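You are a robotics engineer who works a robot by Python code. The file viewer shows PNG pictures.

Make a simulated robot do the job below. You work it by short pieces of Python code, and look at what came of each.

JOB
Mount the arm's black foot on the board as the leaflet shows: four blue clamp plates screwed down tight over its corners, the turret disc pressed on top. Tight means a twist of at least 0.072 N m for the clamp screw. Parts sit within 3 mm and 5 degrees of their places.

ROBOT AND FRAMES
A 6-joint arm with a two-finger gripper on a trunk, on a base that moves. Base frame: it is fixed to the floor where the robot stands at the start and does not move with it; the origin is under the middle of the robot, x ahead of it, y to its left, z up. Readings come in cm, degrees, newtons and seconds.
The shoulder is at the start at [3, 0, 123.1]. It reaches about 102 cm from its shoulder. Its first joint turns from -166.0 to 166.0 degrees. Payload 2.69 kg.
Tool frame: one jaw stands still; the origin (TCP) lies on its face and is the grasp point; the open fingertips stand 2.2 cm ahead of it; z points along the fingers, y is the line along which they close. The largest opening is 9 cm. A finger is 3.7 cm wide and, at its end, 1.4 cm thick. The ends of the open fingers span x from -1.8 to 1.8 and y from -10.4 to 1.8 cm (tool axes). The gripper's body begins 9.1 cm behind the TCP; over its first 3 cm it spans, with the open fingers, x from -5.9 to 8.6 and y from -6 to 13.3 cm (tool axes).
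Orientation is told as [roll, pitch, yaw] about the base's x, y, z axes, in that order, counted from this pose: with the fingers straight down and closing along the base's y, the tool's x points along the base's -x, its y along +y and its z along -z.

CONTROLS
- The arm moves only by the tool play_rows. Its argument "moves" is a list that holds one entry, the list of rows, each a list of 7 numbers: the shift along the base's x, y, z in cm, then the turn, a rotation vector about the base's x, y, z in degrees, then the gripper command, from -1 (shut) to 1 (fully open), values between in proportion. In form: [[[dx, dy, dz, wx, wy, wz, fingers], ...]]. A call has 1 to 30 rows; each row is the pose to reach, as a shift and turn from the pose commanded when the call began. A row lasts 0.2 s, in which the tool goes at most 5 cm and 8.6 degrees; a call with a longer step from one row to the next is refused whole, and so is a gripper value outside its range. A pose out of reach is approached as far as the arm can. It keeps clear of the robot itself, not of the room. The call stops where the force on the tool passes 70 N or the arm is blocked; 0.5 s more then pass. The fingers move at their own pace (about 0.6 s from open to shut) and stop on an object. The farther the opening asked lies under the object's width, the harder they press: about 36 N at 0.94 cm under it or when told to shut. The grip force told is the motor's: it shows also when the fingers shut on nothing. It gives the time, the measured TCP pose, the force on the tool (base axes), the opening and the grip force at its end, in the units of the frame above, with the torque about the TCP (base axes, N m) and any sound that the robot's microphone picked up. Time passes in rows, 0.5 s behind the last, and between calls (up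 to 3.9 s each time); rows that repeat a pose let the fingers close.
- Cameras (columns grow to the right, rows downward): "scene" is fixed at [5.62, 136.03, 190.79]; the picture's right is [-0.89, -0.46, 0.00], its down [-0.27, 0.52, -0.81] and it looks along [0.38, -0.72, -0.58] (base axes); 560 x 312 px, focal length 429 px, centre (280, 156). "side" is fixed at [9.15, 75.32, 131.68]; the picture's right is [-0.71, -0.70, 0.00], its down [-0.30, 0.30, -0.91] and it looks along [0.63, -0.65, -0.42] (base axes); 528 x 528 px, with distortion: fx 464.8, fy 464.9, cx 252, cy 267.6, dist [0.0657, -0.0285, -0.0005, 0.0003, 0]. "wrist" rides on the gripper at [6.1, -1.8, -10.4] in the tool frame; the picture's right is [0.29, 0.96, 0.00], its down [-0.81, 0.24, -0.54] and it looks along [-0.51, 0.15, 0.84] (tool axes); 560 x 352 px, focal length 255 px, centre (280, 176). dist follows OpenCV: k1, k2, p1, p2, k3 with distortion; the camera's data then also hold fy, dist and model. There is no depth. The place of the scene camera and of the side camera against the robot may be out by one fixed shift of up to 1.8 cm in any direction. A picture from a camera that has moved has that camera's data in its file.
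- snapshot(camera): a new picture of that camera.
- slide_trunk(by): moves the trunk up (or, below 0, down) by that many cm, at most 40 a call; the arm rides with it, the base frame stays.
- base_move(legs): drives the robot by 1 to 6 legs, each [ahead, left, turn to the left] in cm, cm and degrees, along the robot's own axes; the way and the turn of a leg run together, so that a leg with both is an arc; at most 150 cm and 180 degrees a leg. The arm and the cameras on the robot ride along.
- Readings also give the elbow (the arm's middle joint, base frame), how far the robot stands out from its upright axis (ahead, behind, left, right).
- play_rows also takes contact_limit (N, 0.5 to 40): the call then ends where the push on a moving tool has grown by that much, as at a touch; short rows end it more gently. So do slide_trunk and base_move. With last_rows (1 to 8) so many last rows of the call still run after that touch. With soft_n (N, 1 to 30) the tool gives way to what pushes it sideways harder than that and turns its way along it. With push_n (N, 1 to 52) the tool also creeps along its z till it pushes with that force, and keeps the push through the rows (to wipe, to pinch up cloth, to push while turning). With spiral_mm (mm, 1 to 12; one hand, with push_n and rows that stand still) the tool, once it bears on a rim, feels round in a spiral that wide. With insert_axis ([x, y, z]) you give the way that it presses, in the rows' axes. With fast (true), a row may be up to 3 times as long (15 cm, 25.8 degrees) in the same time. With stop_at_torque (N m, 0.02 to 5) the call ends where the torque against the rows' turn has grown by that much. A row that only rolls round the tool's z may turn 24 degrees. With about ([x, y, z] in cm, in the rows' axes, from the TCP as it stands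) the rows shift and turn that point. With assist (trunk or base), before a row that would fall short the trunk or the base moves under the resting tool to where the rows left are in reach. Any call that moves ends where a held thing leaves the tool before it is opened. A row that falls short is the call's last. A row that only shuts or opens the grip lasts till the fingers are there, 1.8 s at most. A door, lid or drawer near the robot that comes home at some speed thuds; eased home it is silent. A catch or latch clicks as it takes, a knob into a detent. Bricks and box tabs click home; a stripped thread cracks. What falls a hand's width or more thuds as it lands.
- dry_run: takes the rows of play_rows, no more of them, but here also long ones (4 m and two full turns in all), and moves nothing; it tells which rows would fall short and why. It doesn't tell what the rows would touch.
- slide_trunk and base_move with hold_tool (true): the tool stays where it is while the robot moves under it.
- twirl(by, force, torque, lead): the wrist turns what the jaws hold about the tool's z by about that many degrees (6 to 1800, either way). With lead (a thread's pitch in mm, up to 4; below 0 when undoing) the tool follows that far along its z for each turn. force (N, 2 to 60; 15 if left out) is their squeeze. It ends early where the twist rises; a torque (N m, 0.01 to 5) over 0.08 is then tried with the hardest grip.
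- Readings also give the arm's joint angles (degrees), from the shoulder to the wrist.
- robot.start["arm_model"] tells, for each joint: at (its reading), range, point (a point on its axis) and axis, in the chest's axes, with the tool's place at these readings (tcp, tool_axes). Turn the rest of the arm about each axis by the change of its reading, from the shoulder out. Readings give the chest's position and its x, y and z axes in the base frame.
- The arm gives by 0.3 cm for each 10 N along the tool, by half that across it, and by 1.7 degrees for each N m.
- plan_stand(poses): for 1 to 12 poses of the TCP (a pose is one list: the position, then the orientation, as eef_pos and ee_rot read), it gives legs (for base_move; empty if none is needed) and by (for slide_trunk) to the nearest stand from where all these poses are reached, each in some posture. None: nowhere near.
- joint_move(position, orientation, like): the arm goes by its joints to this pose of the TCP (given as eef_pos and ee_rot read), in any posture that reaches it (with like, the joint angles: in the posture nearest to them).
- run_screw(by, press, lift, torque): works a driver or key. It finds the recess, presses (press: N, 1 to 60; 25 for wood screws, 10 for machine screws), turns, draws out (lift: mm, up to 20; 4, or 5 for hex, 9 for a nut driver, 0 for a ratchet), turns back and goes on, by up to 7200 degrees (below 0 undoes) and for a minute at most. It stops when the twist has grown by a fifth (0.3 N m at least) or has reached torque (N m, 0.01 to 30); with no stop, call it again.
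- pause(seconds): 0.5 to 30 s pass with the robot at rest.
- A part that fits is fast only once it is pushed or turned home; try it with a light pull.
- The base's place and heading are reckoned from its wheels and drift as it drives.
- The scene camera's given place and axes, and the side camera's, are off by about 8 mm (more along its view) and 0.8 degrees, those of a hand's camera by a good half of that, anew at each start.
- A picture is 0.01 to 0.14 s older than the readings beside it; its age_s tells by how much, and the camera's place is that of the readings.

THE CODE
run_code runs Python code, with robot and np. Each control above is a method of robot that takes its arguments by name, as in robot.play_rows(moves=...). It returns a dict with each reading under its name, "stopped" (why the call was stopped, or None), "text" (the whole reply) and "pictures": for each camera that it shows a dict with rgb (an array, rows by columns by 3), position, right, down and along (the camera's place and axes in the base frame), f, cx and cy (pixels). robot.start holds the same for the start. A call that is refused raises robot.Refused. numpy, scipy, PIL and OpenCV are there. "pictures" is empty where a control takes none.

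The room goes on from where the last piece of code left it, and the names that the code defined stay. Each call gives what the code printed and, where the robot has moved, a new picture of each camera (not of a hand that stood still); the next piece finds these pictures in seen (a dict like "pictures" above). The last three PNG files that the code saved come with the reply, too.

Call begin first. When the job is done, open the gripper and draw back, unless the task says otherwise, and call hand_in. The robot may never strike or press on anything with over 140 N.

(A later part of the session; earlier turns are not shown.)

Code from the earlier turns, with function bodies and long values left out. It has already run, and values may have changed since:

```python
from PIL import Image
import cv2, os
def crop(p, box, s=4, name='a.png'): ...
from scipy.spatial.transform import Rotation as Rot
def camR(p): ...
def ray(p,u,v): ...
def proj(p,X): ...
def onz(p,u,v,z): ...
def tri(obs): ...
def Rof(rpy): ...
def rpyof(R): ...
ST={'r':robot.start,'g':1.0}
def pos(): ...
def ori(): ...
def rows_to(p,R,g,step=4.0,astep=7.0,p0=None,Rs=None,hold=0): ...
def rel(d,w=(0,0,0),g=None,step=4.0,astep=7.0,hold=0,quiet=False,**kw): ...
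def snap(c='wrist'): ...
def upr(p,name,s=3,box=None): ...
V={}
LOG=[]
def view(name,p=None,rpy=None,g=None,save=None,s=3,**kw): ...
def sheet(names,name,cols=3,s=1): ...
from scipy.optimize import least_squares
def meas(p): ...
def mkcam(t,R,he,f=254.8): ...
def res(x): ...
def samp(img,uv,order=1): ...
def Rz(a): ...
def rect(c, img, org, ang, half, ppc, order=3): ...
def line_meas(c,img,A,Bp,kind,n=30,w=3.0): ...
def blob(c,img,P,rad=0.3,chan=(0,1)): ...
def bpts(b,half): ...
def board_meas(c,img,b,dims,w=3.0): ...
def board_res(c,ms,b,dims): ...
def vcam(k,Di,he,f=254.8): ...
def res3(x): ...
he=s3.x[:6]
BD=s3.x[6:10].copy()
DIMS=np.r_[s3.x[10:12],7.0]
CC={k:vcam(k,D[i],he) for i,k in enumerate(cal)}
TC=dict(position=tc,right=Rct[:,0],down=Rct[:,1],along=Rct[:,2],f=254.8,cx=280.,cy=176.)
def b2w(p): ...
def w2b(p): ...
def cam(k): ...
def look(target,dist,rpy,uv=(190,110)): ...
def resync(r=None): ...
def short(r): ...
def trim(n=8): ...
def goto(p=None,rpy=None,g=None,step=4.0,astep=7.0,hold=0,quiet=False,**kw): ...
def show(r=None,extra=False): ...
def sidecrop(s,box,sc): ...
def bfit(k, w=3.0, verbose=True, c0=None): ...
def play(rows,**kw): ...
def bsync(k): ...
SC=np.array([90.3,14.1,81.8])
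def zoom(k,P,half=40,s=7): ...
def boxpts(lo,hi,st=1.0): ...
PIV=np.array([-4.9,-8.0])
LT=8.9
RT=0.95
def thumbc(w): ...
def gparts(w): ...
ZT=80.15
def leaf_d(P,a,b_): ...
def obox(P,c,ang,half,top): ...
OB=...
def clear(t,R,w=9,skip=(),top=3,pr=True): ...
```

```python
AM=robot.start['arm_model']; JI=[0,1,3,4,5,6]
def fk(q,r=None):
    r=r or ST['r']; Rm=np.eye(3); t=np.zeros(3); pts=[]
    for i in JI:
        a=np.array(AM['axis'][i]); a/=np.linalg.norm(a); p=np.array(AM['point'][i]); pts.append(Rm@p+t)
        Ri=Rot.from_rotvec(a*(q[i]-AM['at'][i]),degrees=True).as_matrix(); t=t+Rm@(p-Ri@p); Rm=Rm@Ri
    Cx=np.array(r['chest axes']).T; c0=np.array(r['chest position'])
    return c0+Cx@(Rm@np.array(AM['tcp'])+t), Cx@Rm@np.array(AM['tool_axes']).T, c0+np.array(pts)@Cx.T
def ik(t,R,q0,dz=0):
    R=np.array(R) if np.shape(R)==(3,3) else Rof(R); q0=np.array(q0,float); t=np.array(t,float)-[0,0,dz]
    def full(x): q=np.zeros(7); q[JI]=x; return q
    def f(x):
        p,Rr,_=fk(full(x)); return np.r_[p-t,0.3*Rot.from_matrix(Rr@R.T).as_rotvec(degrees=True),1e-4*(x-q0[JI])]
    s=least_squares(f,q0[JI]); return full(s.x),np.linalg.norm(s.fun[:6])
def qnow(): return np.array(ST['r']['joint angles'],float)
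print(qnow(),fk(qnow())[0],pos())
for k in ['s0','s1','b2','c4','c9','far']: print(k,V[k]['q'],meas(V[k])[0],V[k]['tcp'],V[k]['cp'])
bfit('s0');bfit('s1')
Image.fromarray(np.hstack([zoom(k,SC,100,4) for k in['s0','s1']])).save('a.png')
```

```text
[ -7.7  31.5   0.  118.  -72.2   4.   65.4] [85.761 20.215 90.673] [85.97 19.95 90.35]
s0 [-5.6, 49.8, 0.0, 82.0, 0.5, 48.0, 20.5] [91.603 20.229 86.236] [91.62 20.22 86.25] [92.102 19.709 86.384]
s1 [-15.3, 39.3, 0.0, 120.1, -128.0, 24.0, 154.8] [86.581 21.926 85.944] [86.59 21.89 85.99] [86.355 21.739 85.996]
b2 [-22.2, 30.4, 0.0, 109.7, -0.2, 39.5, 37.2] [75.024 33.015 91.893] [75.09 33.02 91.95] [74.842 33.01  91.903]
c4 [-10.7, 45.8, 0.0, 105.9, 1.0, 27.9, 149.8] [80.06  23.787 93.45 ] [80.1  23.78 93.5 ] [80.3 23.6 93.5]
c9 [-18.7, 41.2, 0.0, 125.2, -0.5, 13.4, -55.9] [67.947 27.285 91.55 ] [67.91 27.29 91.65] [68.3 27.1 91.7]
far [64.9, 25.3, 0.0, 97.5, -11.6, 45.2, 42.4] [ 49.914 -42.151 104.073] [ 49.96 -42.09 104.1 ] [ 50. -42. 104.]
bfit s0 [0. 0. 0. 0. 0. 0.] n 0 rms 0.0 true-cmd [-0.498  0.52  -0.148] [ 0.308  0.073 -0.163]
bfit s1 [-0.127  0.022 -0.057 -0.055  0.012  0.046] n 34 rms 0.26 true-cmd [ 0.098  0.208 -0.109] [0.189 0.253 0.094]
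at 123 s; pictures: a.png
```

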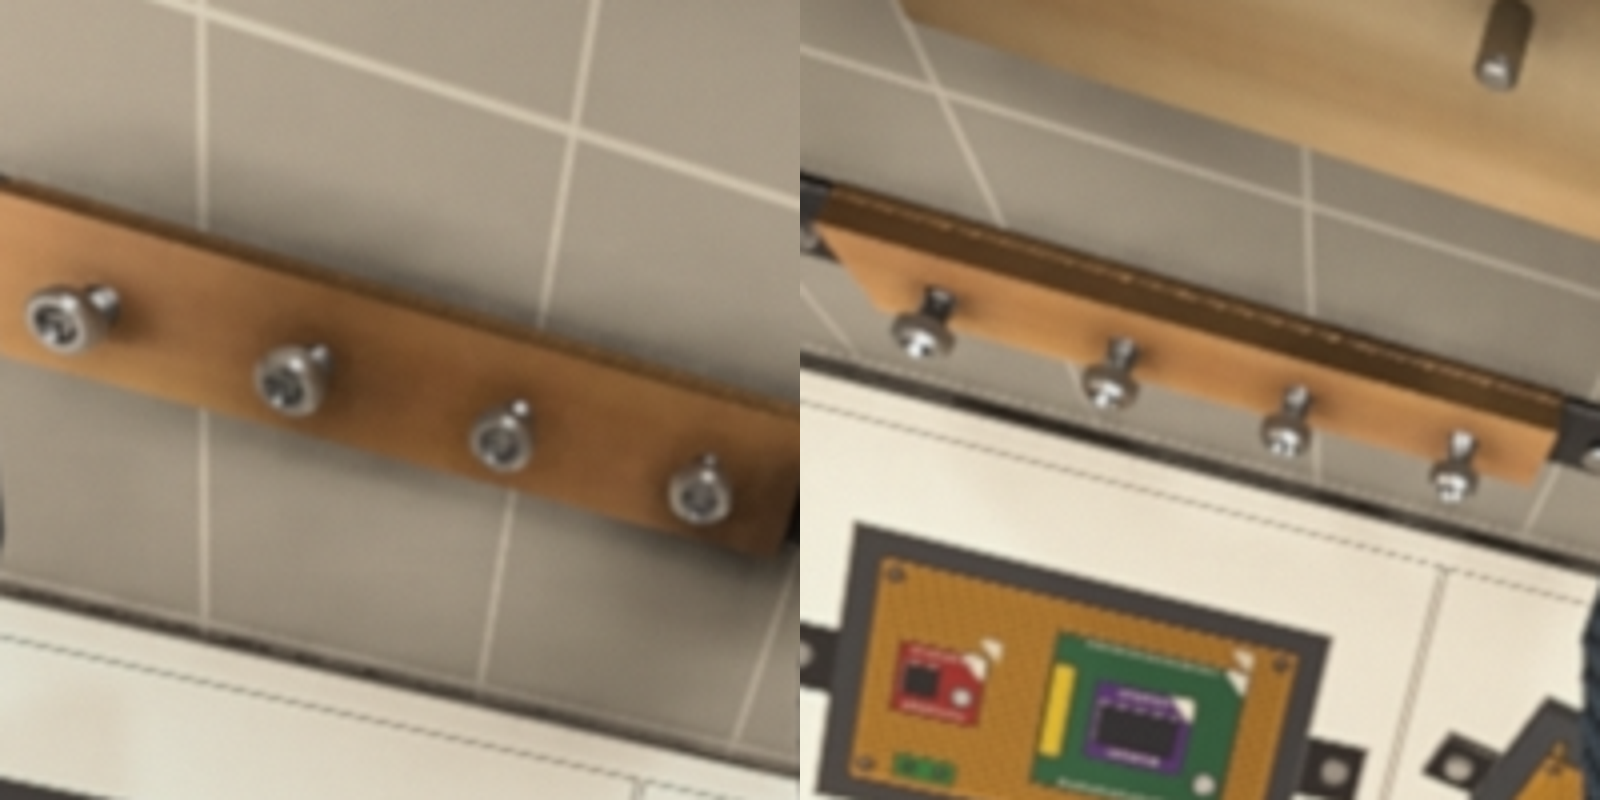

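```python
def jrows(t,R,qlike=None,g=None,w=None,skip=(),pr=True):
    R=np.array(R) if np.shape(R)==(3,3) else Rof(R); q0=qnow(); p0,R0_,_=fk(q0); g=ST['g'] if g is None else g
    ep=ST['cp']-p0; eR=ST['cR']@R0_.T
    q1,e=ik(np.array(t)-ep,eR.T@R,q0 if qlike is None else qlike)
    for n in range(2,200):
        Ps=[fk(q0+(q1-q0)*i/n) for i in range(n+1)]
        if max(np.linalg.norm(Ps[i+1][0]-Ps[i][0]) for i in range(n))<3.5 and max(Rot.from_matrix(Ps[i+1][1]@Ps[i][1].T).magnitude() for i in range(n))<np.radians(6.5) and abs(q1-q0).max()/n<7: break
    way=[(p+ep,eR@Rr) for p,Rr,_ in Ps[1:]]
    cl=min(clear(p,Rr,ST['r']['grip_width'] if w is None else w,skip,pr=False) for p,Rr in way)
    if pr: print('q',q0,'->',q1,'err',round(e,3),'n',n,'clear',cl)
    return way,cl,q1,e
def follow(way,g=None,hold=0,**kw):
    g=ST['g'] if g is None else g; way=list(way)+[way[-1]]*hold
    for i in range(0,len(way),30):
        rows=[[*map(float,p-ST['cp']),*map(float,Rot.from_matrix(R@ST['cR'].T).as_rotvec(degrees=True)),float(g)] for p,R in way[i:i+30]]
        r=play(rows,**kw)
        if r['stopped'] or short(r):
            show()
            if not kw: raise RuntimeError('move ended early')
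            break
    return r
def jgo(t,R,qlike=None,g=None,minclear=1.5,skip=()):
    way,cl,q1,e=jrows(t,R,qlike,g,skip=skip)
    assert cl>minclear and e<0.05
    return follow(way,g)
jgo([80,24,95],[0,0,-15],[-10,40,0,100,0,40,25]); show(); print(qnow())
for i in range(4):
    rel([0,0,0],hold=2,quiet=True); print(pos()-ST['cp'],ST['r']['ee_rot'])
for d in [(8,0,0),(-8,0,0),(0,8,0),(0,-8,0),(0,0,5),(0,0,-5)]:
    rel(d,quiet=True); a=pos()-ST['cp']; rel([0,0,0],hold=3,quiet=True); print(d,a,pos()-ST['cp'],ST['r']['ee_rot'],ST['r']['chest position'])
```

```text
q [ -7.7  31.5   0.  118.  -72.2   4.   65.4] -> [-11.191  29.81    0.    104.29   -0.022  45.693  26.338] err 0.0 n 11 clear 6.38
t 125.3 pos [79.88, 24.16, 95.15] rot [-0.3, 0.0, -14.8] F [-0.7, -0.2, 0.0] T [-0.02, -0.03, 0.01] w 8.93 gf 0.0 stop None
[-11.5  29.7   0.  104.5  -0.4  45.8  26.6]
[-0.1   0.11  0.04] [-0.1, 0.3, -14.9]
[-0.1   0.11  0.04] [-0.1, 0.3, -14.9]
[-0.1   0.11  0.04] [-0.1, 0.3, -14.9]
[-0.1   0.11  0.04] [-0.1, 0.3, -14.9]
(8, 0, 0) [-0.    0.29 -0.04] [0.11 0.26 0.24] [-0.1, 0.2, -15.0] [24.9, 13.62, 109.13]
(-8, 0, 0) [0.01 0.02 0.2 ] [0.04 0.02 0.19] [-0.2, 0.2, -14.9] [24.79, 13.77, 109.17]
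(0, 8, 0) [-0.    0.14 -0.08] [-0.    0.12 -0.06] [-0.1, 0.2, -14.9] [24.87, 13.76, 109.1]
(0, -8, 0) [0.18 0.03 0.18] [0.2  0.06 0.14] [-0.2, 0.1, -14.9] [24.88, 13.64, 108.96]
(0, 0, 5) [ 0.27 -0.08  0.24] [ 0.26 -0.08  0.23] [-0.2, 0.1, -14.9] [24.87, 13.64, 108.96]
(0, 0, -5) [0.11 0.06 0.08] [0.13 0.06 0.1 ] [-0.2, 0.1, -14.9] [24.88, 13.64, 108.96]
at 139 s; pictures: scene, wrist, side
```

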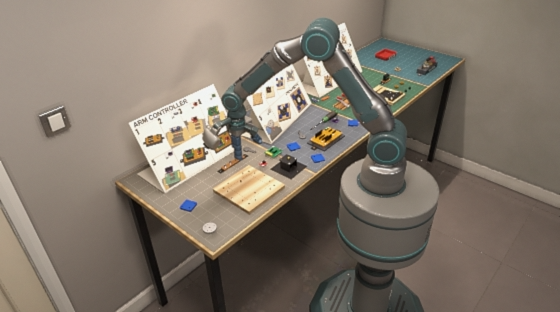

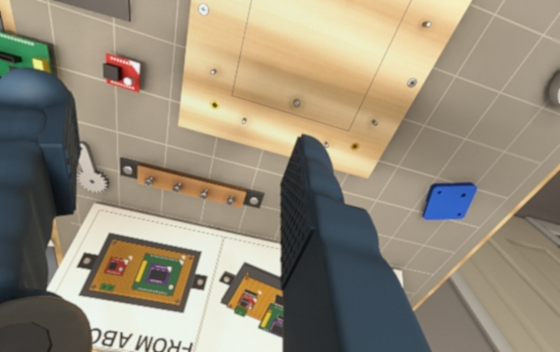

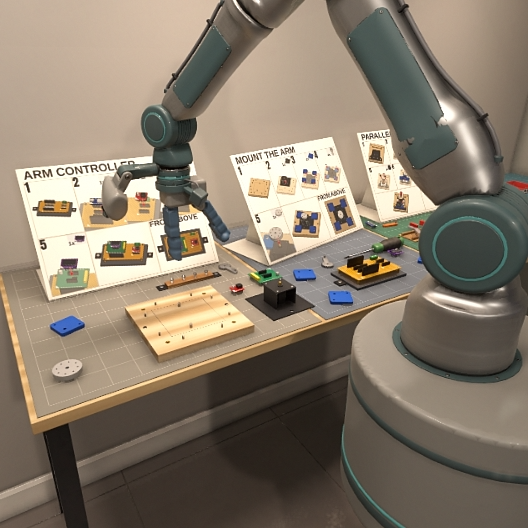

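```python
def zuv(k,P,half,s,x,y):
    u=proj(cam(k),P)[0]; return int(u[0])-half+x/s, int(u[1])-half+y/s
# centres as used in the last picture (s0 and s1, zoom 4)
a0=[(57,322),(285,388),(498,443),(700,497)]; a1=[(918,343),(1107,392),(1284,442),(1452,487)]
for p0,p1 in zip(a0,a1):
    print('head',tri([(cam('s0'),*zuv('s0',SC,100,4,*p0)),(cam('s1'),*zuv('s1',SC,100,4,p1[0]-800,p1[1]))]))
print('strip corner',tri([(cam('s0'),*zuv('s0',SC,100,4,775,557)),(cam('s1'),*zuv('s1',SC,100,4,1532-800,487))]))
print('grid',tri([(cam('s0'),*zuv('s0',SC,100,4,574,133)),(cam('s1'),*zuv('s1',SC,100,4,1308-800,205))]))
print('grid',tri([(cam('s0'),*zuv('s0',SC,100,4,202,12)),(cam('s1'),*zuv('s1',SC,100,4,945-800,93))]))
P1=np.array([91.5,44,80.6]); DS=np.array([77.4,50.8,81.4])
goto([84,42,94],[0,0,-15],quiet=True)
for n,T,rpy,d,uv in [('p1a',P1,[0,0,-15],18,(200,80)),('p1b',P1,[0,-20,20],19,(200,130)),('d0',DS,[0,0,-15],17,(200,80)),('d1',DS,[0,0,60],18,(200,170))]:
    t=look(T,d,rpy,uv); t[2]=max(t[2],86.5)
    if clear(t,rpy)>1:
        jgo(t,rpy); view(n,t,rpy); print(meas(V[n])[0]-V[n]['cp'])
Image.fromarray(np.vstack([np.hstack([zoom(k,P1,75,5) for k in['p1a','p1b']]),np.hstack([zoom(k,DS,75,5) for k in['d0','d1']])])).save('a.png')
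```

```text
head (array([89.204,  9.691, 82.07 ]), array([0.001, 0.001]))
head (array([90.074, 12.529, 81.988]), array([0.003, 0.003]))
head (array([90.79 , 15.468, 82.059]), array([0.01, 0.01]))
head (array([91.562, 18.375, 82.054]), array([0.004, 0.004]))
strip corner (array([93.059, 19.521, 81.106]), array([0.004, 0.004]))
grid (array([86.866, 16.548, 80.192]), array([0.011, 0.011]))
grid (array([85.571, 11.769, 80.201]), array([0.026, 0.026]))
clear [(5.33, 'fix', 'table'), (7.26, 'thumb', 'table'), (8.98, 'thumb', 'board')]
q [-26.6  42.5   0.   83.2  -0.2  54.6  41.8] -> [-28.16   68.543   0.     41.083  -0.164  70.678  43.301] err 0.0 n 7 clear 5.33
p1a [94.3, 49.59, 87.67] [-0.3, 0.2, -14.9] 8.93 [-0.9, 0.1, 1.0] cmd [94.445 49.547 87.678]
[-0.113  0.065 -0.013]
clear [(3.68, 'fix', 'table'), (5.76, 'thumb', 'table'), (5.89, 'thumb', 'board')]
q [-28.3  67.5   0.   42.5   0.   70.1  43.3] -> [-32.095  45.064   0.     93.976 -11.081  21.838  21.687] err 0.0 n 8 clear 3.63
p1b [85.49, 47.86, 86.44] [-0.3, -19.7, 19.9] 8.93 [0.4, 0.4, -0.3] cmd [85.608 47.88  86.513]
[-0.095  0.02  -0.015]
clear [(5.19, 'fix', 'table'), (7.12, 'thumb', 'table'), (11.0, 'thumb', 'board')]
q [-32.   45.2   0.   93.8 -11.4  21.9  22. ] -> [-38.729  53.182   0.     72.376  -0.116  54.551  53.951] err 0.0 n 7 clear 3.67
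d0 [80.32, 56.23, 87.59] [0.1, 0.5, -14.8] 8.93 [0.3, 1.2, -0.1] cmd [80.546 56.071 87.538]
[-0.218  0.194  0.009]
clear [(4.15, 'fix', 'table'), (6.09, 'thumb', 'table'), (8.91, 'thumb', 'board')]
q [-38.7  53.1   0.   72.4   0.3  54.5  53.6] -> [-39.728  41.13    0.     99.313   0.384  39.553 -20.496] err 0.0 n 12 clear 4.15
d1 [71.24, 50.05, 86.44] [0.0, -0.1, 59.8] 8.93 [0.4, 0.3, 0.7] cmd [71.289 49.94  86.5  ]
[-0.055  0.101 -0.091]
at 151 s; pictures: scene, wrist, side, a.png
```

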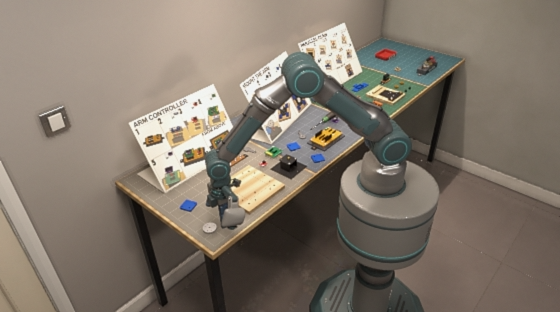

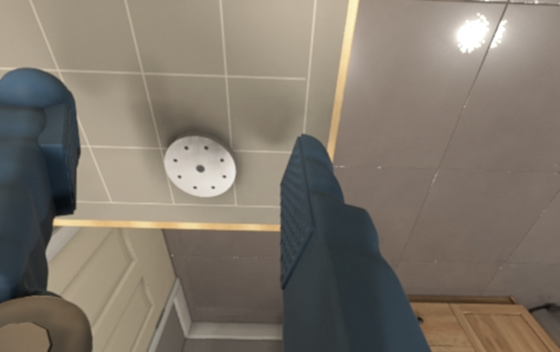

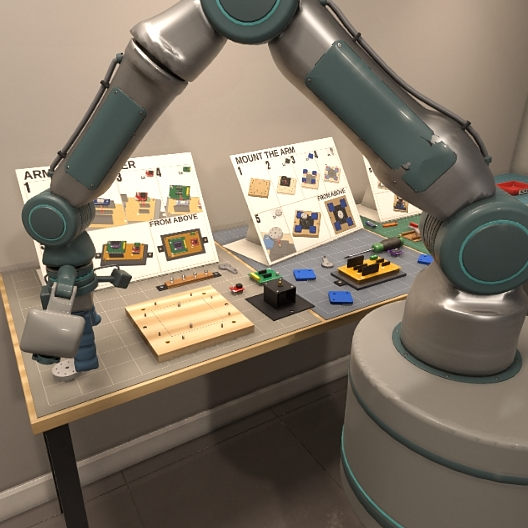

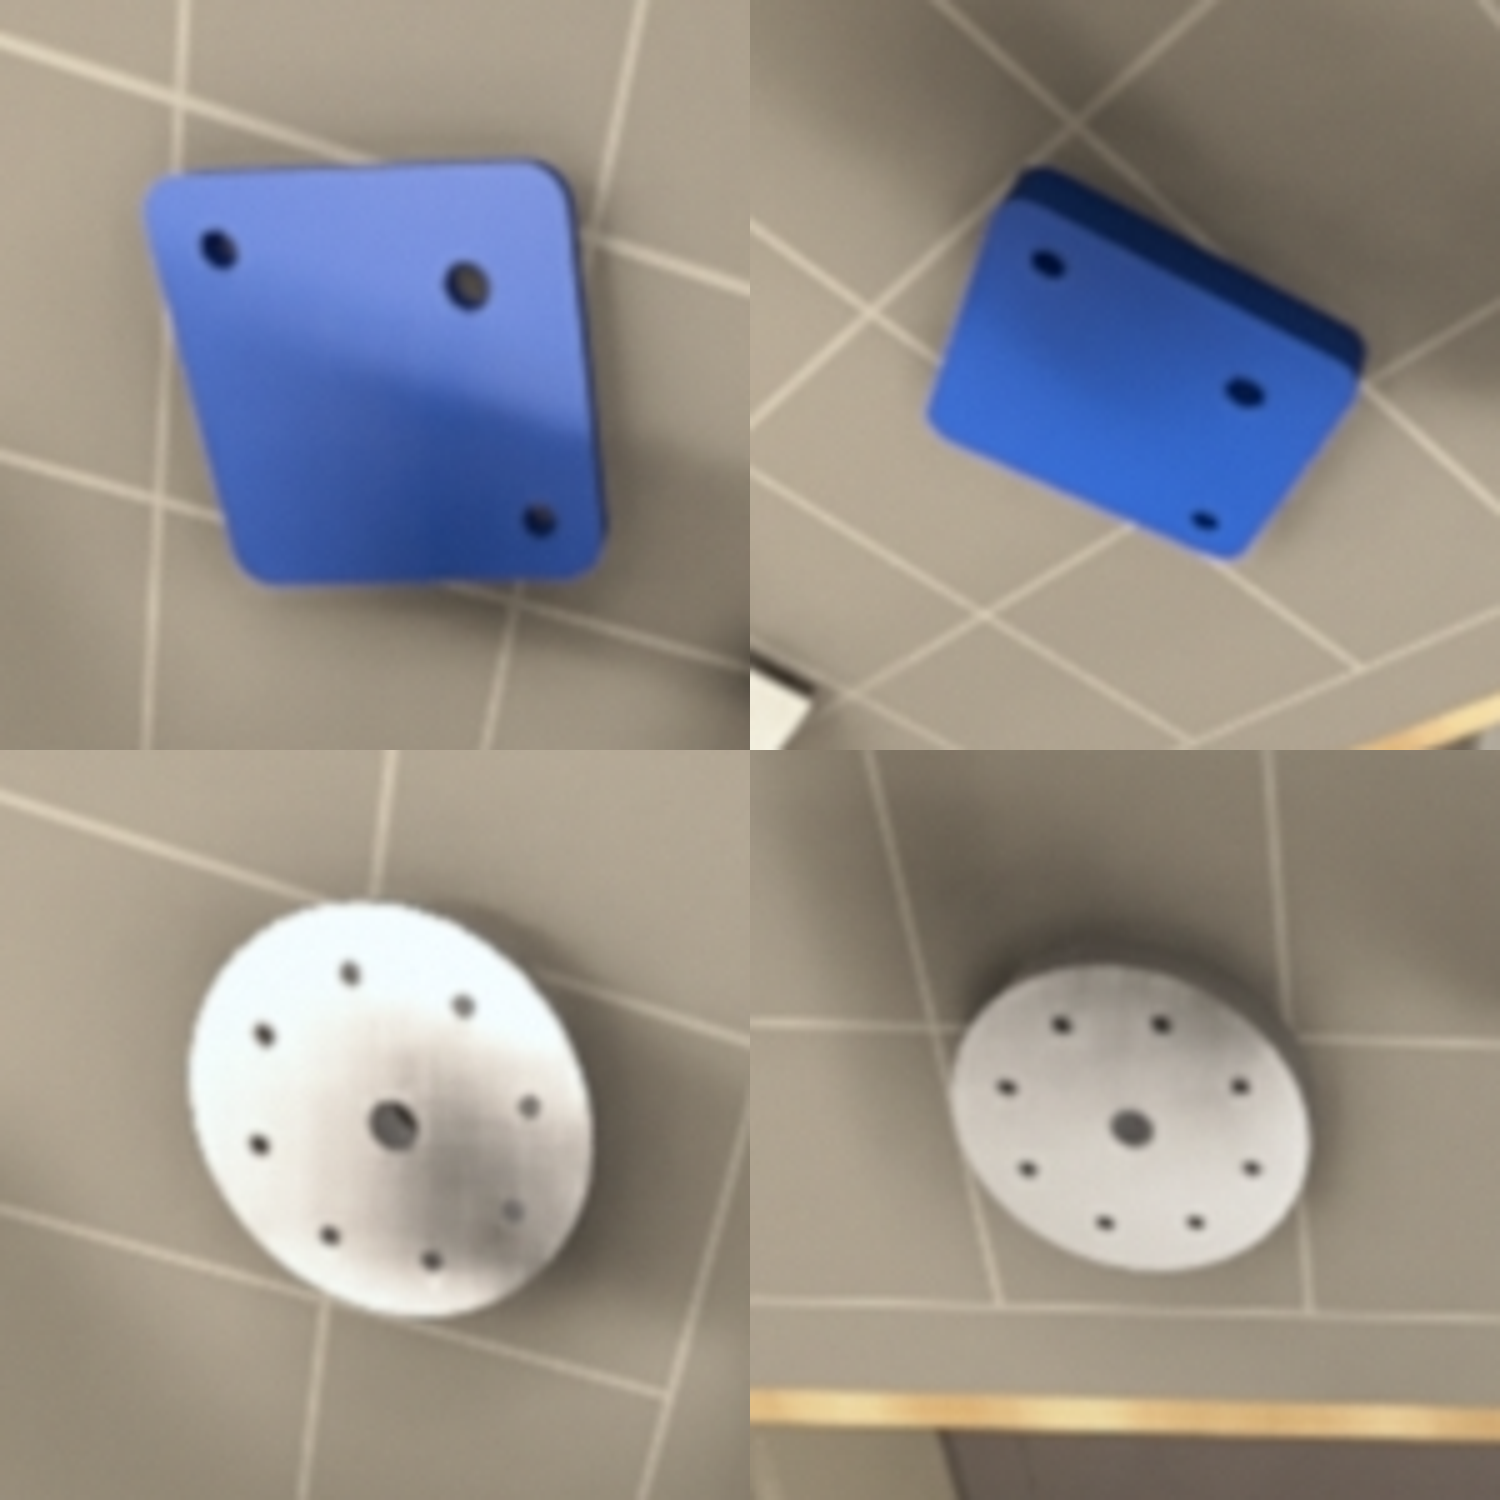

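```python
ZT=80.18
def T2(k1,k2,P,a,b_,half=75,s=5): return tri([(cam(k1),*zuv(k1,P,half,s,*a)),(cam(k2),*zuv(k2,P,half,s,*b_))])
H=[T2('p1a','p1b',P1,a,(b_[0]-750,b_[1])) for a,b_ in [((218,249),(1047,264)),((467,285),(1245,392)),((539,520),(1204,520)),((180,101),(1075,125)),((158,501),(872,313)),((516,601),(985,615))]]
for h in H: print(h)
print(np.linalg.norm(H[0][0]-H[2][0]),np.linalg.norm(H[0][0]-H[1][0]),np.linalg.norm(H[1][0]-H[2][0]))
print('disc',T2('d0','d1',DS,(394,1125-750),(1132-750,1128-750)))
# foot from f1,f2,f3 (sheet at 1.6x)
def fs(k,x,y):
    i=['f1','f2','f3','f4'].index(k); return (cam(k),x/1.6-560*(i%2),y/1.6-352*(i//2))
for n,o in dict(shaft=[fs('f1',279,173),fs('f2',1180,185),fs('f3',293,730),fs('f4',1196,736)],
   sNR=[fs('f1',235,112),fs('f2',1143,212),fs('f3',346,689)],sNL=[fs('f1',337,138),fs('f2',1142,123),fs('f3',336,777)],
   sFL=[fs('f1',326,230),fs('f2',1247,149),fs('f3',239,755)],sFR=[fs('f1',237,210),fs('f2',1237,233),fs('f3',238,661)],
   hN=[fs('f1',320,45),fs('f2',1123,132),fs('f3',409,723)],cNL=[fs('f1',445,56),fs('f3',408,816)],cFL=[fs('f1',399,258),fs('f2',1340,69),fs('f3',216,774)],cFR=[fs('f1',205,215),fs('f2',1297,265)],cNR=[fs('f2',1106,224),fs('f3',456,612)],
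   tNR=[fs('f1',219,92),fs('f3',364,675)],tFL=[fs('f1',338,246),fs('f2',1266,136)]).items(): print(n,tri(o))
print('hF',onz(*fs('f2',1291,196),80.4))
zp=np.mean([h[0][2] for h in H[:3]])
ims=[rect(cam('p1a'),V['p1a']['rgb'],np.r_[P1[:2],zp],0,4,100),rect(cam('d0'),V['d0']['rgb'],np.r_[77.4,50.8,81.45],0,4,100)]
ims2=[rect(cam('f2'),V['f2']['rgb'],np.r_[66.7,7,80.38],-15,8,50),rect(cam('f4'),V['f4']['rgb'],np.r_[66.7,7,80.38],-15,8,50)]
Image.fromarray(np.vstack([np.hstack(ims),np.hstack(ims2)])).save('a.png')
```

```text
(array([90.038, 42.398, 80.939]), array([0.023, 0.023]))
(array([90.325, 45.325, 80.93 ]), array([0.027, 0.027]))
(array([93.185, 46.006, 80.931]), array([0.022, 0.022]))
(array([88.552, 41.946, 80.129]), array([0.031, 0.031]))
(array([93.361, 40.644, 80.148]), array([0.037, 0.037]))
(array([93.905, 44.899, 83.092]), array([1.163, 1.163]))
4.7869869223284285 2.9410203617071122 2.939455888526288
disc (array([77.437, 50.951, 81.19 ]), array([0.003, 0.003]))
shaft (array([67.683,  6.651, 85.193]), array([0.066, 0.058, 0.025, 0.027]))
sNR (array([65.462,  5.075, 84.504]), array([0.045, 0.049, 0.023]))
sNL (array([66.322,  9.008, 84.487]), array([0.032, 0.046, 0.024]))
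sFL (array([70.54 ,  8.069, 84.496]), array([0.071, 0.07 , 0.042]))
sFR (array([69.679,  4.139, 84.474]), array([0.052, 0.044, 0.025]))
hN (array([63.23 ,  7.618, 80.176]), array([0.057, 0.088, 0.054]))
cNL (array([63.456, 13.326, 80.004]), array([0.004, 0.004]))
cFL (array([74.388, 10.898, 80.109]), array([0.057, 0.057, 0.063]))
cFR (array([71.956, -0.134, 79.965]), array([0.076, 0.076]))
cNR (array([60.919,  2.384, 80.128]), array([0.079, 0.079]))
tNR (array([64.736,  4.523, 84.374]), array([0.014, 0.014]))
tFL (array([71.361,  8.57 , 84.419]), array([0.111, 0.111]))
hF [71.815  4.608 80.4  ]
at 151 s; pictures: a.png
```

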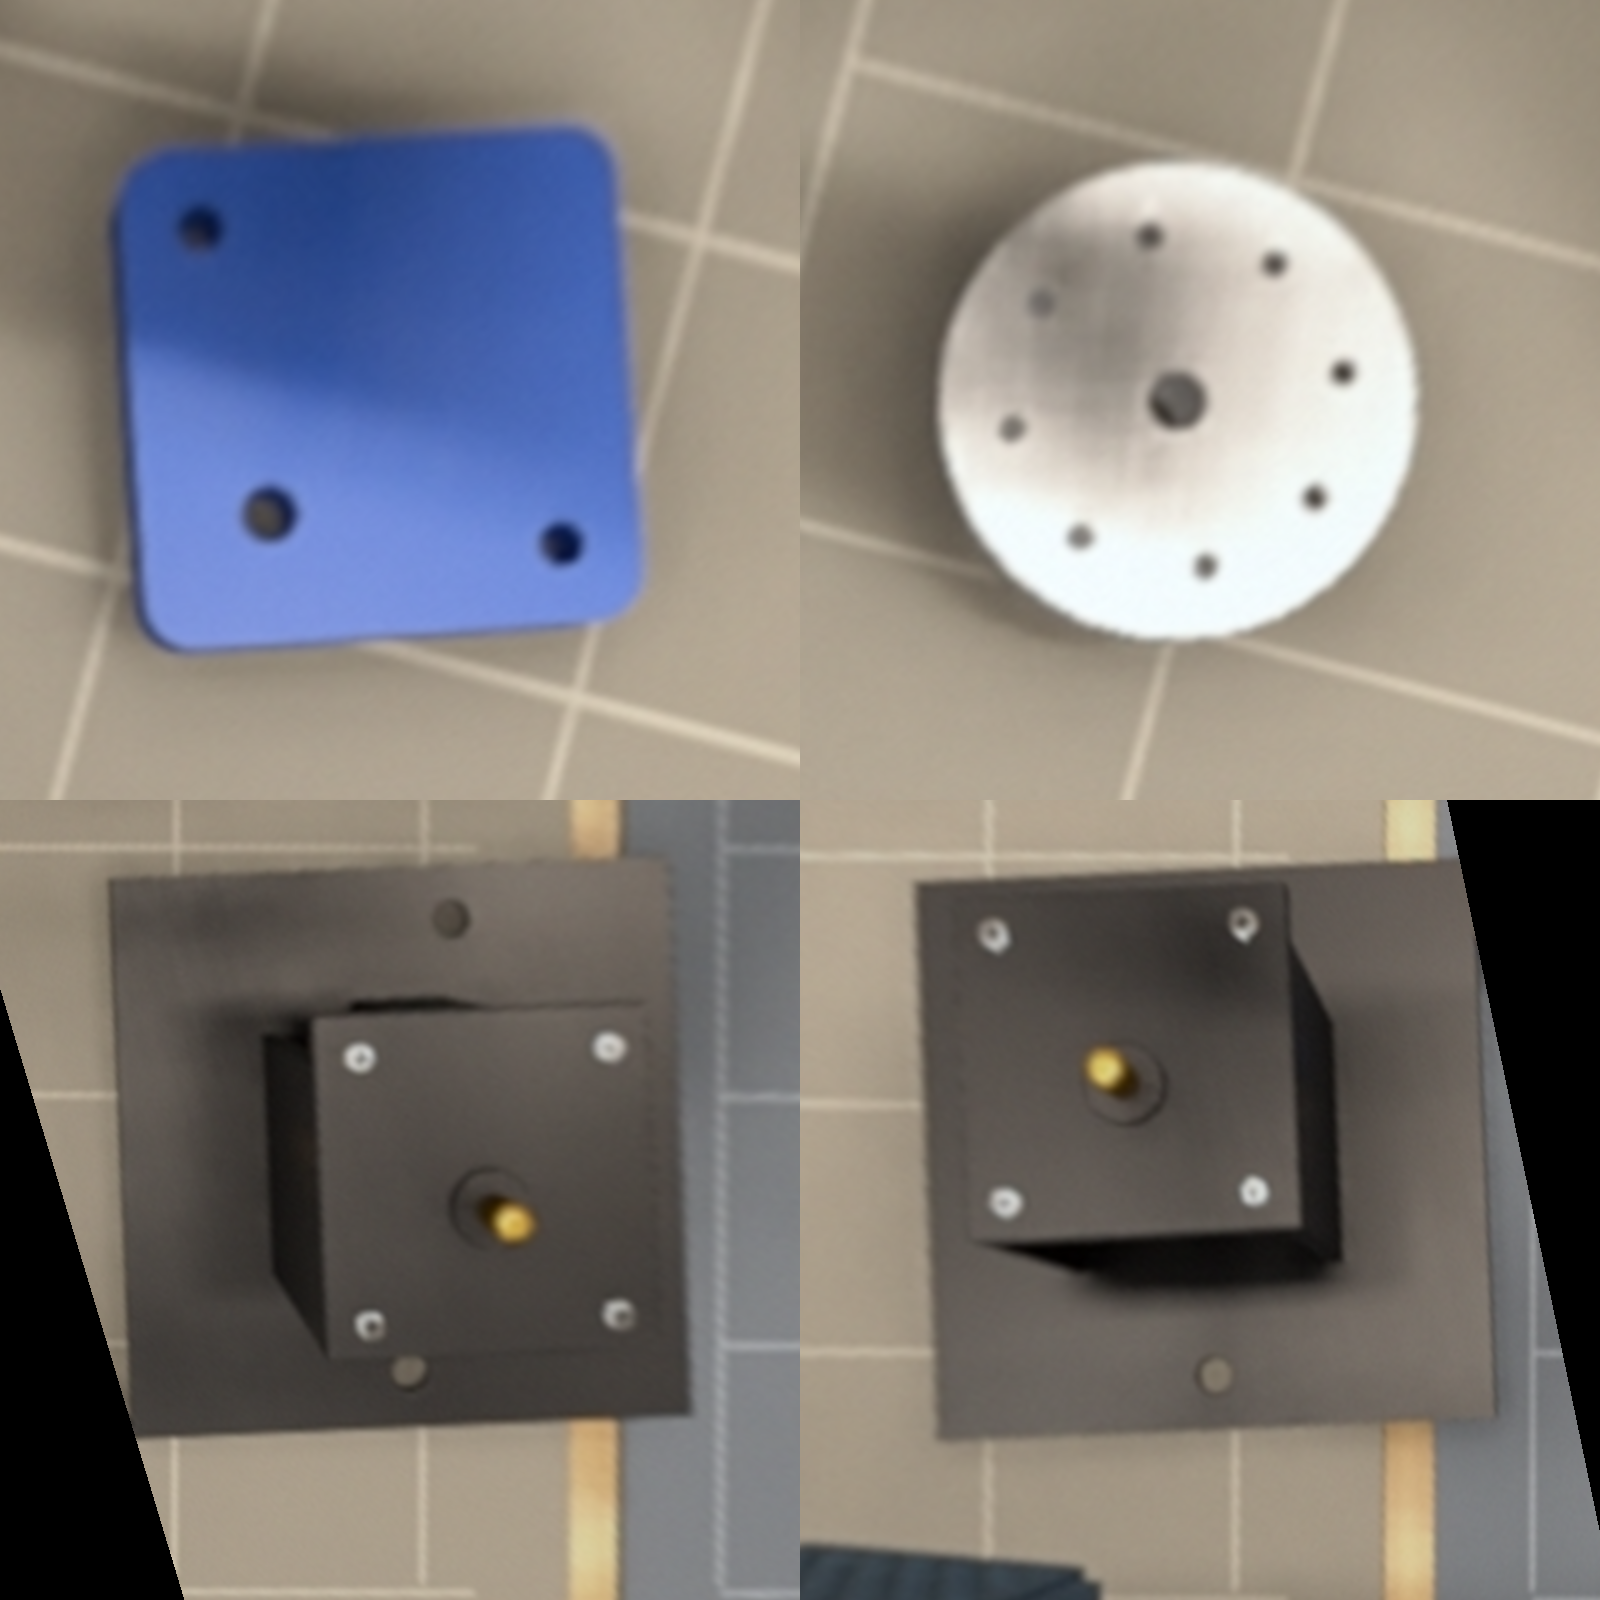

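```python
print(proj(TC,[[1.8,0,2.2],[-1.8,0,2.2],[1.7,0,2.2],[-1.7,0,2.2],[0,0,0]]))
rel([0,0,6],quiet=True)
jgo(b2w([1.5,3.5,6]),[0,0,-15.1])
view('t0',b2w([1.5,3.5,3.6]),[0,0,-15.1]); bfit('t0'); bsync('t0')
r=rel([0,0,-2.0],step=0.1,contact_limit=2.0)
view('t1'); bfit('t1'); print(w2b(V['t1']['t']), robot.pause(seconds=1)['wrist_force'])
rel([0,0,1.5]); view('t2'); bfit('t2'); print(w2b(V['t2']['t']))
```

```text
[[297.781 130.173]
 [277.253 186.766]
 [297.131 131.963]
 [277.753 185.386]
 [287.878 183.109]]
q [-39.8  35.2   0.   99.2   0.   45.3 -19.9] -> [-16.983  35.408   0.    108.396   0.197  35.921  32.223] err 0.0 n 12 clear 3.8
t0 [77.87, 29.23, 85.67] [-0.2, 0.0, -14.9] 8.93 [0.0, -1.0, 0.7] cmd [77.965 29.199 85.553]
bfit t0 [-0.079 -0.061  0.043  0.024 -0.004 -0.072] n 128 rms 0.35 true-cmd [-0.221  0.007  0.173] [-0.132  0.016  0.049]
t 159.6 pos [77.8, 29.47, 84.31] rot [-0.2, 0.0, -14.9] F [0.8, -0.3, 1.4] T [0.01, -0.01, 0.0] w 8.93 gf 0.1 stop stopped in row 17: the force on the tool changed by as much as was asked; the commanded pose now lies on the row's line, as far along as the tool got
   | stopped in row 17: the force on the tool changed by as much as was asked; the commanded pose now lies on the row's line, as far along as the tool got
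t1 [77.8, 29.47, 84.31] [-0.2, 0.0, -14.9] 8.93 [0.8, -0.3, 1.4] cmd [77.8  29.47 84.31]
bfit t1 [-0.001 -0.149 -0.049  0.05   0.016 -0.055] n 120 rms 0.26 true-cmd [-0.024 -0.137 -0.107] [ 0.048 -0.001 -0.16 ]
[1.282 3.58  2.25 ] [1.4, -1.0, 1.2]
t 161.2 pos [77.9, 29.41, 85.6] rot [-0.2, 0.0, -14.9] F [0.4, -0.1, -1.6] T [0.0, 0.0, 0.02] w 8.93 gf 0.0 stop None
t2 [77.9, 29.41, 85.6] [-0.2, 0.0, -14.9] 8.93 [0.4, -0.1, -1.6] cmd [77.8  29.47 85.81]
bfit t2 [-0.105 -0.144  0.033  0.01  -0.053 -0.055] n 128 rms 0.29 true-cmd [-0.07  -0.118 -0.171] [ 0.042 -0.048 -0.148]
[1.233 3.586 3.687]
at 161 s; pictures: scene, wrist, side
```

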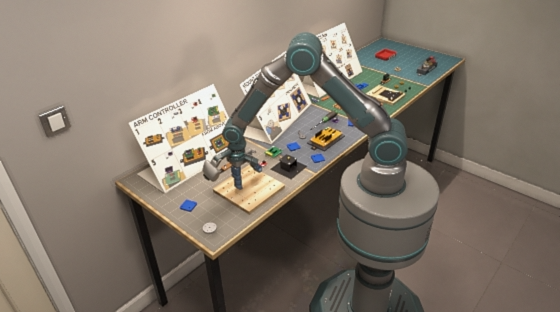

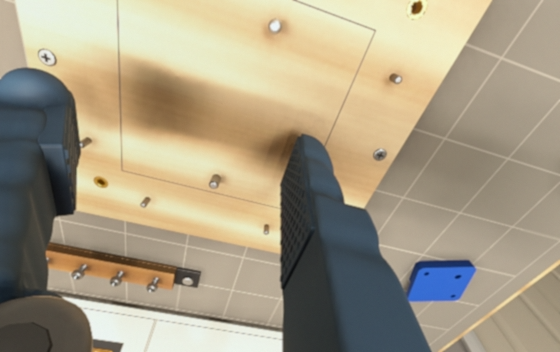

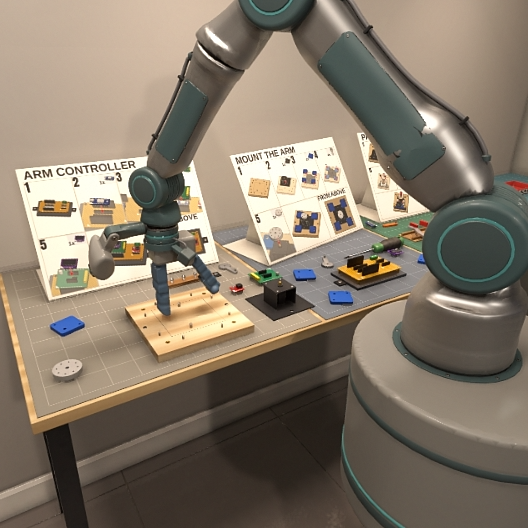

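```python
bsync('t2')
FC=np.array([67.68,6.62,ZT]); FA=-12.5
def fw(p,c=None,a=None): return (FC if c is None else c)+np.array(p,float)@Rz(FA if a is None else a).T
rel([0,0,7],quiet=True)
jgo(fw([0.3,2.95,9]),[0,0,FA],g=0.7,skip=('foot',))
view('fg0',fw([0.3,2.95,7.5]),[0,0,FA]); bfit('fg0')
def overlay(c,img,polys,name=None,s=3,box=None,pts=()):
    box=box or (0,0,560,352)
    im=np.array(Image.fromarray(img).crop(box).resize((int((box[2]-box[0])*s),int((box[3]-box[1])*s)),Image.BICUBIC))
    for P in polys:
        uv=(proj(c,P)-box[:2])*s-0.5; cv2.polylines(im,[np.round(uv*16).astype(np.int32)],True,(255,0,0),1,cv2.LINE_AA,4)
    for P in pts:
        u=np.round(((proj(c,P)[0]-box[:2])*s-0.5)*16).astype(int); cv2.circle(im,tuple(map(int,u)),32,(0,255,0),-1,cv2.LINE_AA,4)
    if name: Image.fromarray(im).save(name)
    return im
def circ(c,r,n=24): a=np.linspace(0,2*np.pi,n,endpoint=False); return np.array(c,float)+r*np.c_[np.cos(a),np.sin(a),0*a]
def sq(x0,x1,y0,y1,z): return np.array([[x0,y0,z],[x0,y1,z],[x1,y1,z],[x1,y0,z]],float)
FM=[sq(-5.6,5.6,-5.6,5.6,0.15),sq(-2.42,3.17,-2.69,2.69,4.22),circ([-4.5,0,0.15],0.35),circ([4.5,-1.2,0.15],0.35),circ([0,0,5.0],0.3)]+[circ([0.32+sx*2.16,sy*2.02,4.3],0.25) for sx in(-1,1) for sy in(-1,1)]
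overlay(cam('fg0'),V['fg0']['rgb'],[fw(P) for P in FM],'a.png')
```

```text
q [-17.2  31.3   0.  106.6  -0.2  42.   32.5] -> [  6.176  24.4     0.    127.958   0.146  27.511   6.297] err 0.0 n 7 clear 6.08
fg0 [68.69, 9.3, 87.89] [0.3, 0.3, -12.7] 7.67 [1.7, 0.7, -0.4] cmd [68.611  9.435 87.68 ]
bfit fg0 [-0.09  -0.041 -0.049 -0.005  0.079  0.054] n 135 rms 0.37 true-cmd [ 0.053 -0.232  0.143] [ 0.283  0.239 -0.082]
at 165 s; pictures: scene, wrist, side, a.png
```

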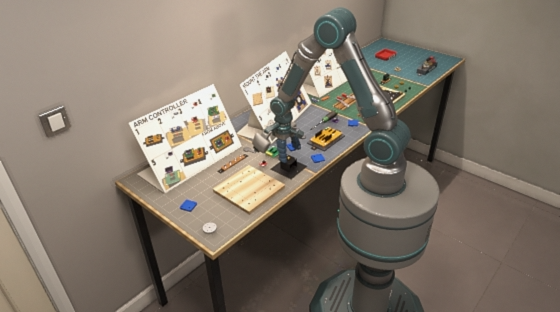

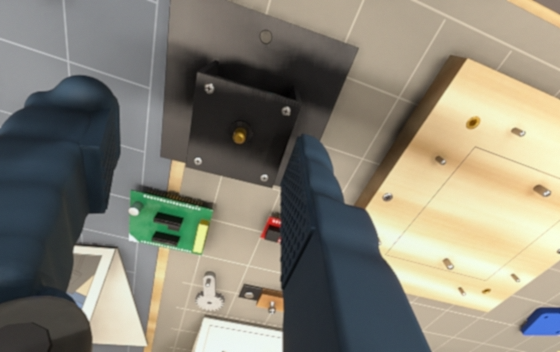

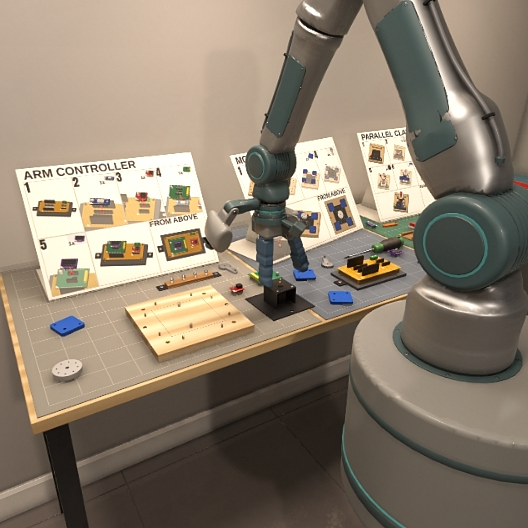

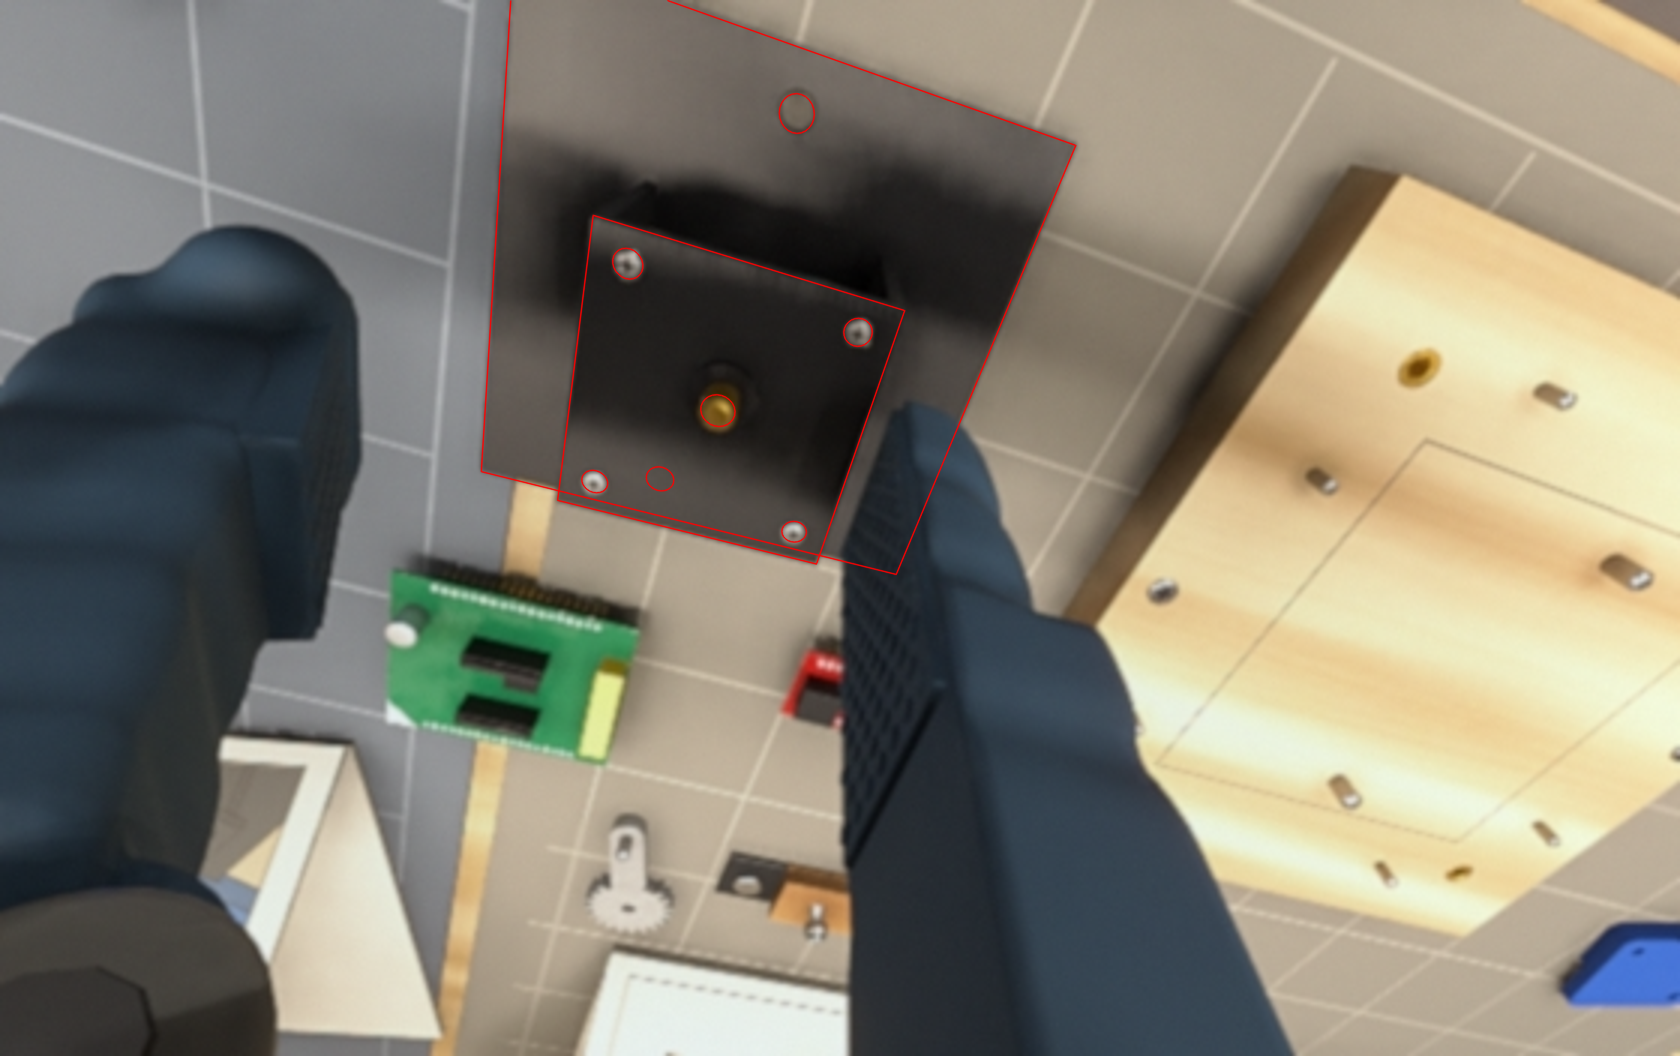

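```python
bsync('fg0')
goto(fw([0.3,2.9,7.5]),[0,0,FA],quiet=True)
r=goto(fw([0.3,2.9,3.6]),[0,0,FA],step=0.5,contact_limit=4)
if not r['stopped']:
    view('fg1'); bfit('fg1'); bsync('fg1'); print((V['fg1']['t']-FC)@Rz(FA))
    goto(fw([0.3,2.75,3.6]),[0,0,FA],g=0.3,hold=1)
    rel([0,0,0],g=0.1,hold=2); rel([0,0,0],g=-1,hold=2)
    rel([0,0,1.0],step=0.25); rel([0,0,4],step=1)
    view('fg2'); bfit('fg2')
    overlay(cam('fg2'),V['fg2']['rgb'],[fw(P)+[0,0,5] for P in FM],'a.png')
```

```text
t 167.4 pos [68.66, 9.36, 83.57] rot [-0.3, 0.0, -12.6] F [0.3, -0.2, -0.2] T [-0.02, 0.0, 0.0] w 7.67 gf 0.0 stop None
fg1 [68.66, 9.36, 83.57] [-0.3, 0.0, -12.6] 7.67 [0.3, -0.2, -0.2] cmd [68.601  9.386 83.78 ]
bfit fg1 [-0.07  -0.024  0.011  0.134 -0.02  -0.065] n 82 rms 0.52 true-cmd [ 0.045 -0.053 -0.105] [-0.129  0.068 -0.123]
[0.355 2.858 3.495]
t 168.2 pos [68.65, 9.26, 83.89] rot [-0.3, 0.0, -12.6] F [-0.4, 0.1, 1.0] T [0.01, 0.05, 0.03] w 5.9 gf 0.2 stop None
t 169.4 pos [68.57, 9.24, 83.75] rot [0.2, -0.4, -12.5] F [1.3, -0.5, 0.3] T [0.09, -0.13, -0.02] w 5.5 gf 17.5 stop None
   | mean force: [-0.07, -0.16, 0.28]
t 170.4 pos [68.6, 9.25, 83.75] rot [0.2, -0.4, -12.5] F [1.0, -0.9, 0.8] T [0.07, 0.04, -0.01] w 5.42 gf 34.9 stop None
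   | mean force: [0.33, 0.24, 0.27]
t 171.5 pos [68.55, 9.25, 84.83] rot [0.3, -0.3, -12.5] F [-0.2, -0.8, -1.7] T [0.05, -0.04, -0.02] w 5.42 gf 35.3 stop None
t 172.9 pos [68.71, 9.29, 88.73] rot [0.3, -0.3, -12.5] F [0.3, -0.1, -3.0] T [0.04, -0.03, -0.01] w 5.42 gf 34.7 stop None
fg2 [68.71, 9.29, 88.73] [0.3, -0.3, -12.5] 5.42 [0.3, -0.1, -3.0] cmd [68.568  9.24  88.78 ]
bfit fg2 [-0.074 -0.034  0.038  0.034  0.074  0.04 ] n 144 rms 0.32 true-cmd [0.063 0.087 0.01 ] [ 0.29  -0.216 -0.011]
at 173 s; pictures: scene, wrist, side, a.png
```

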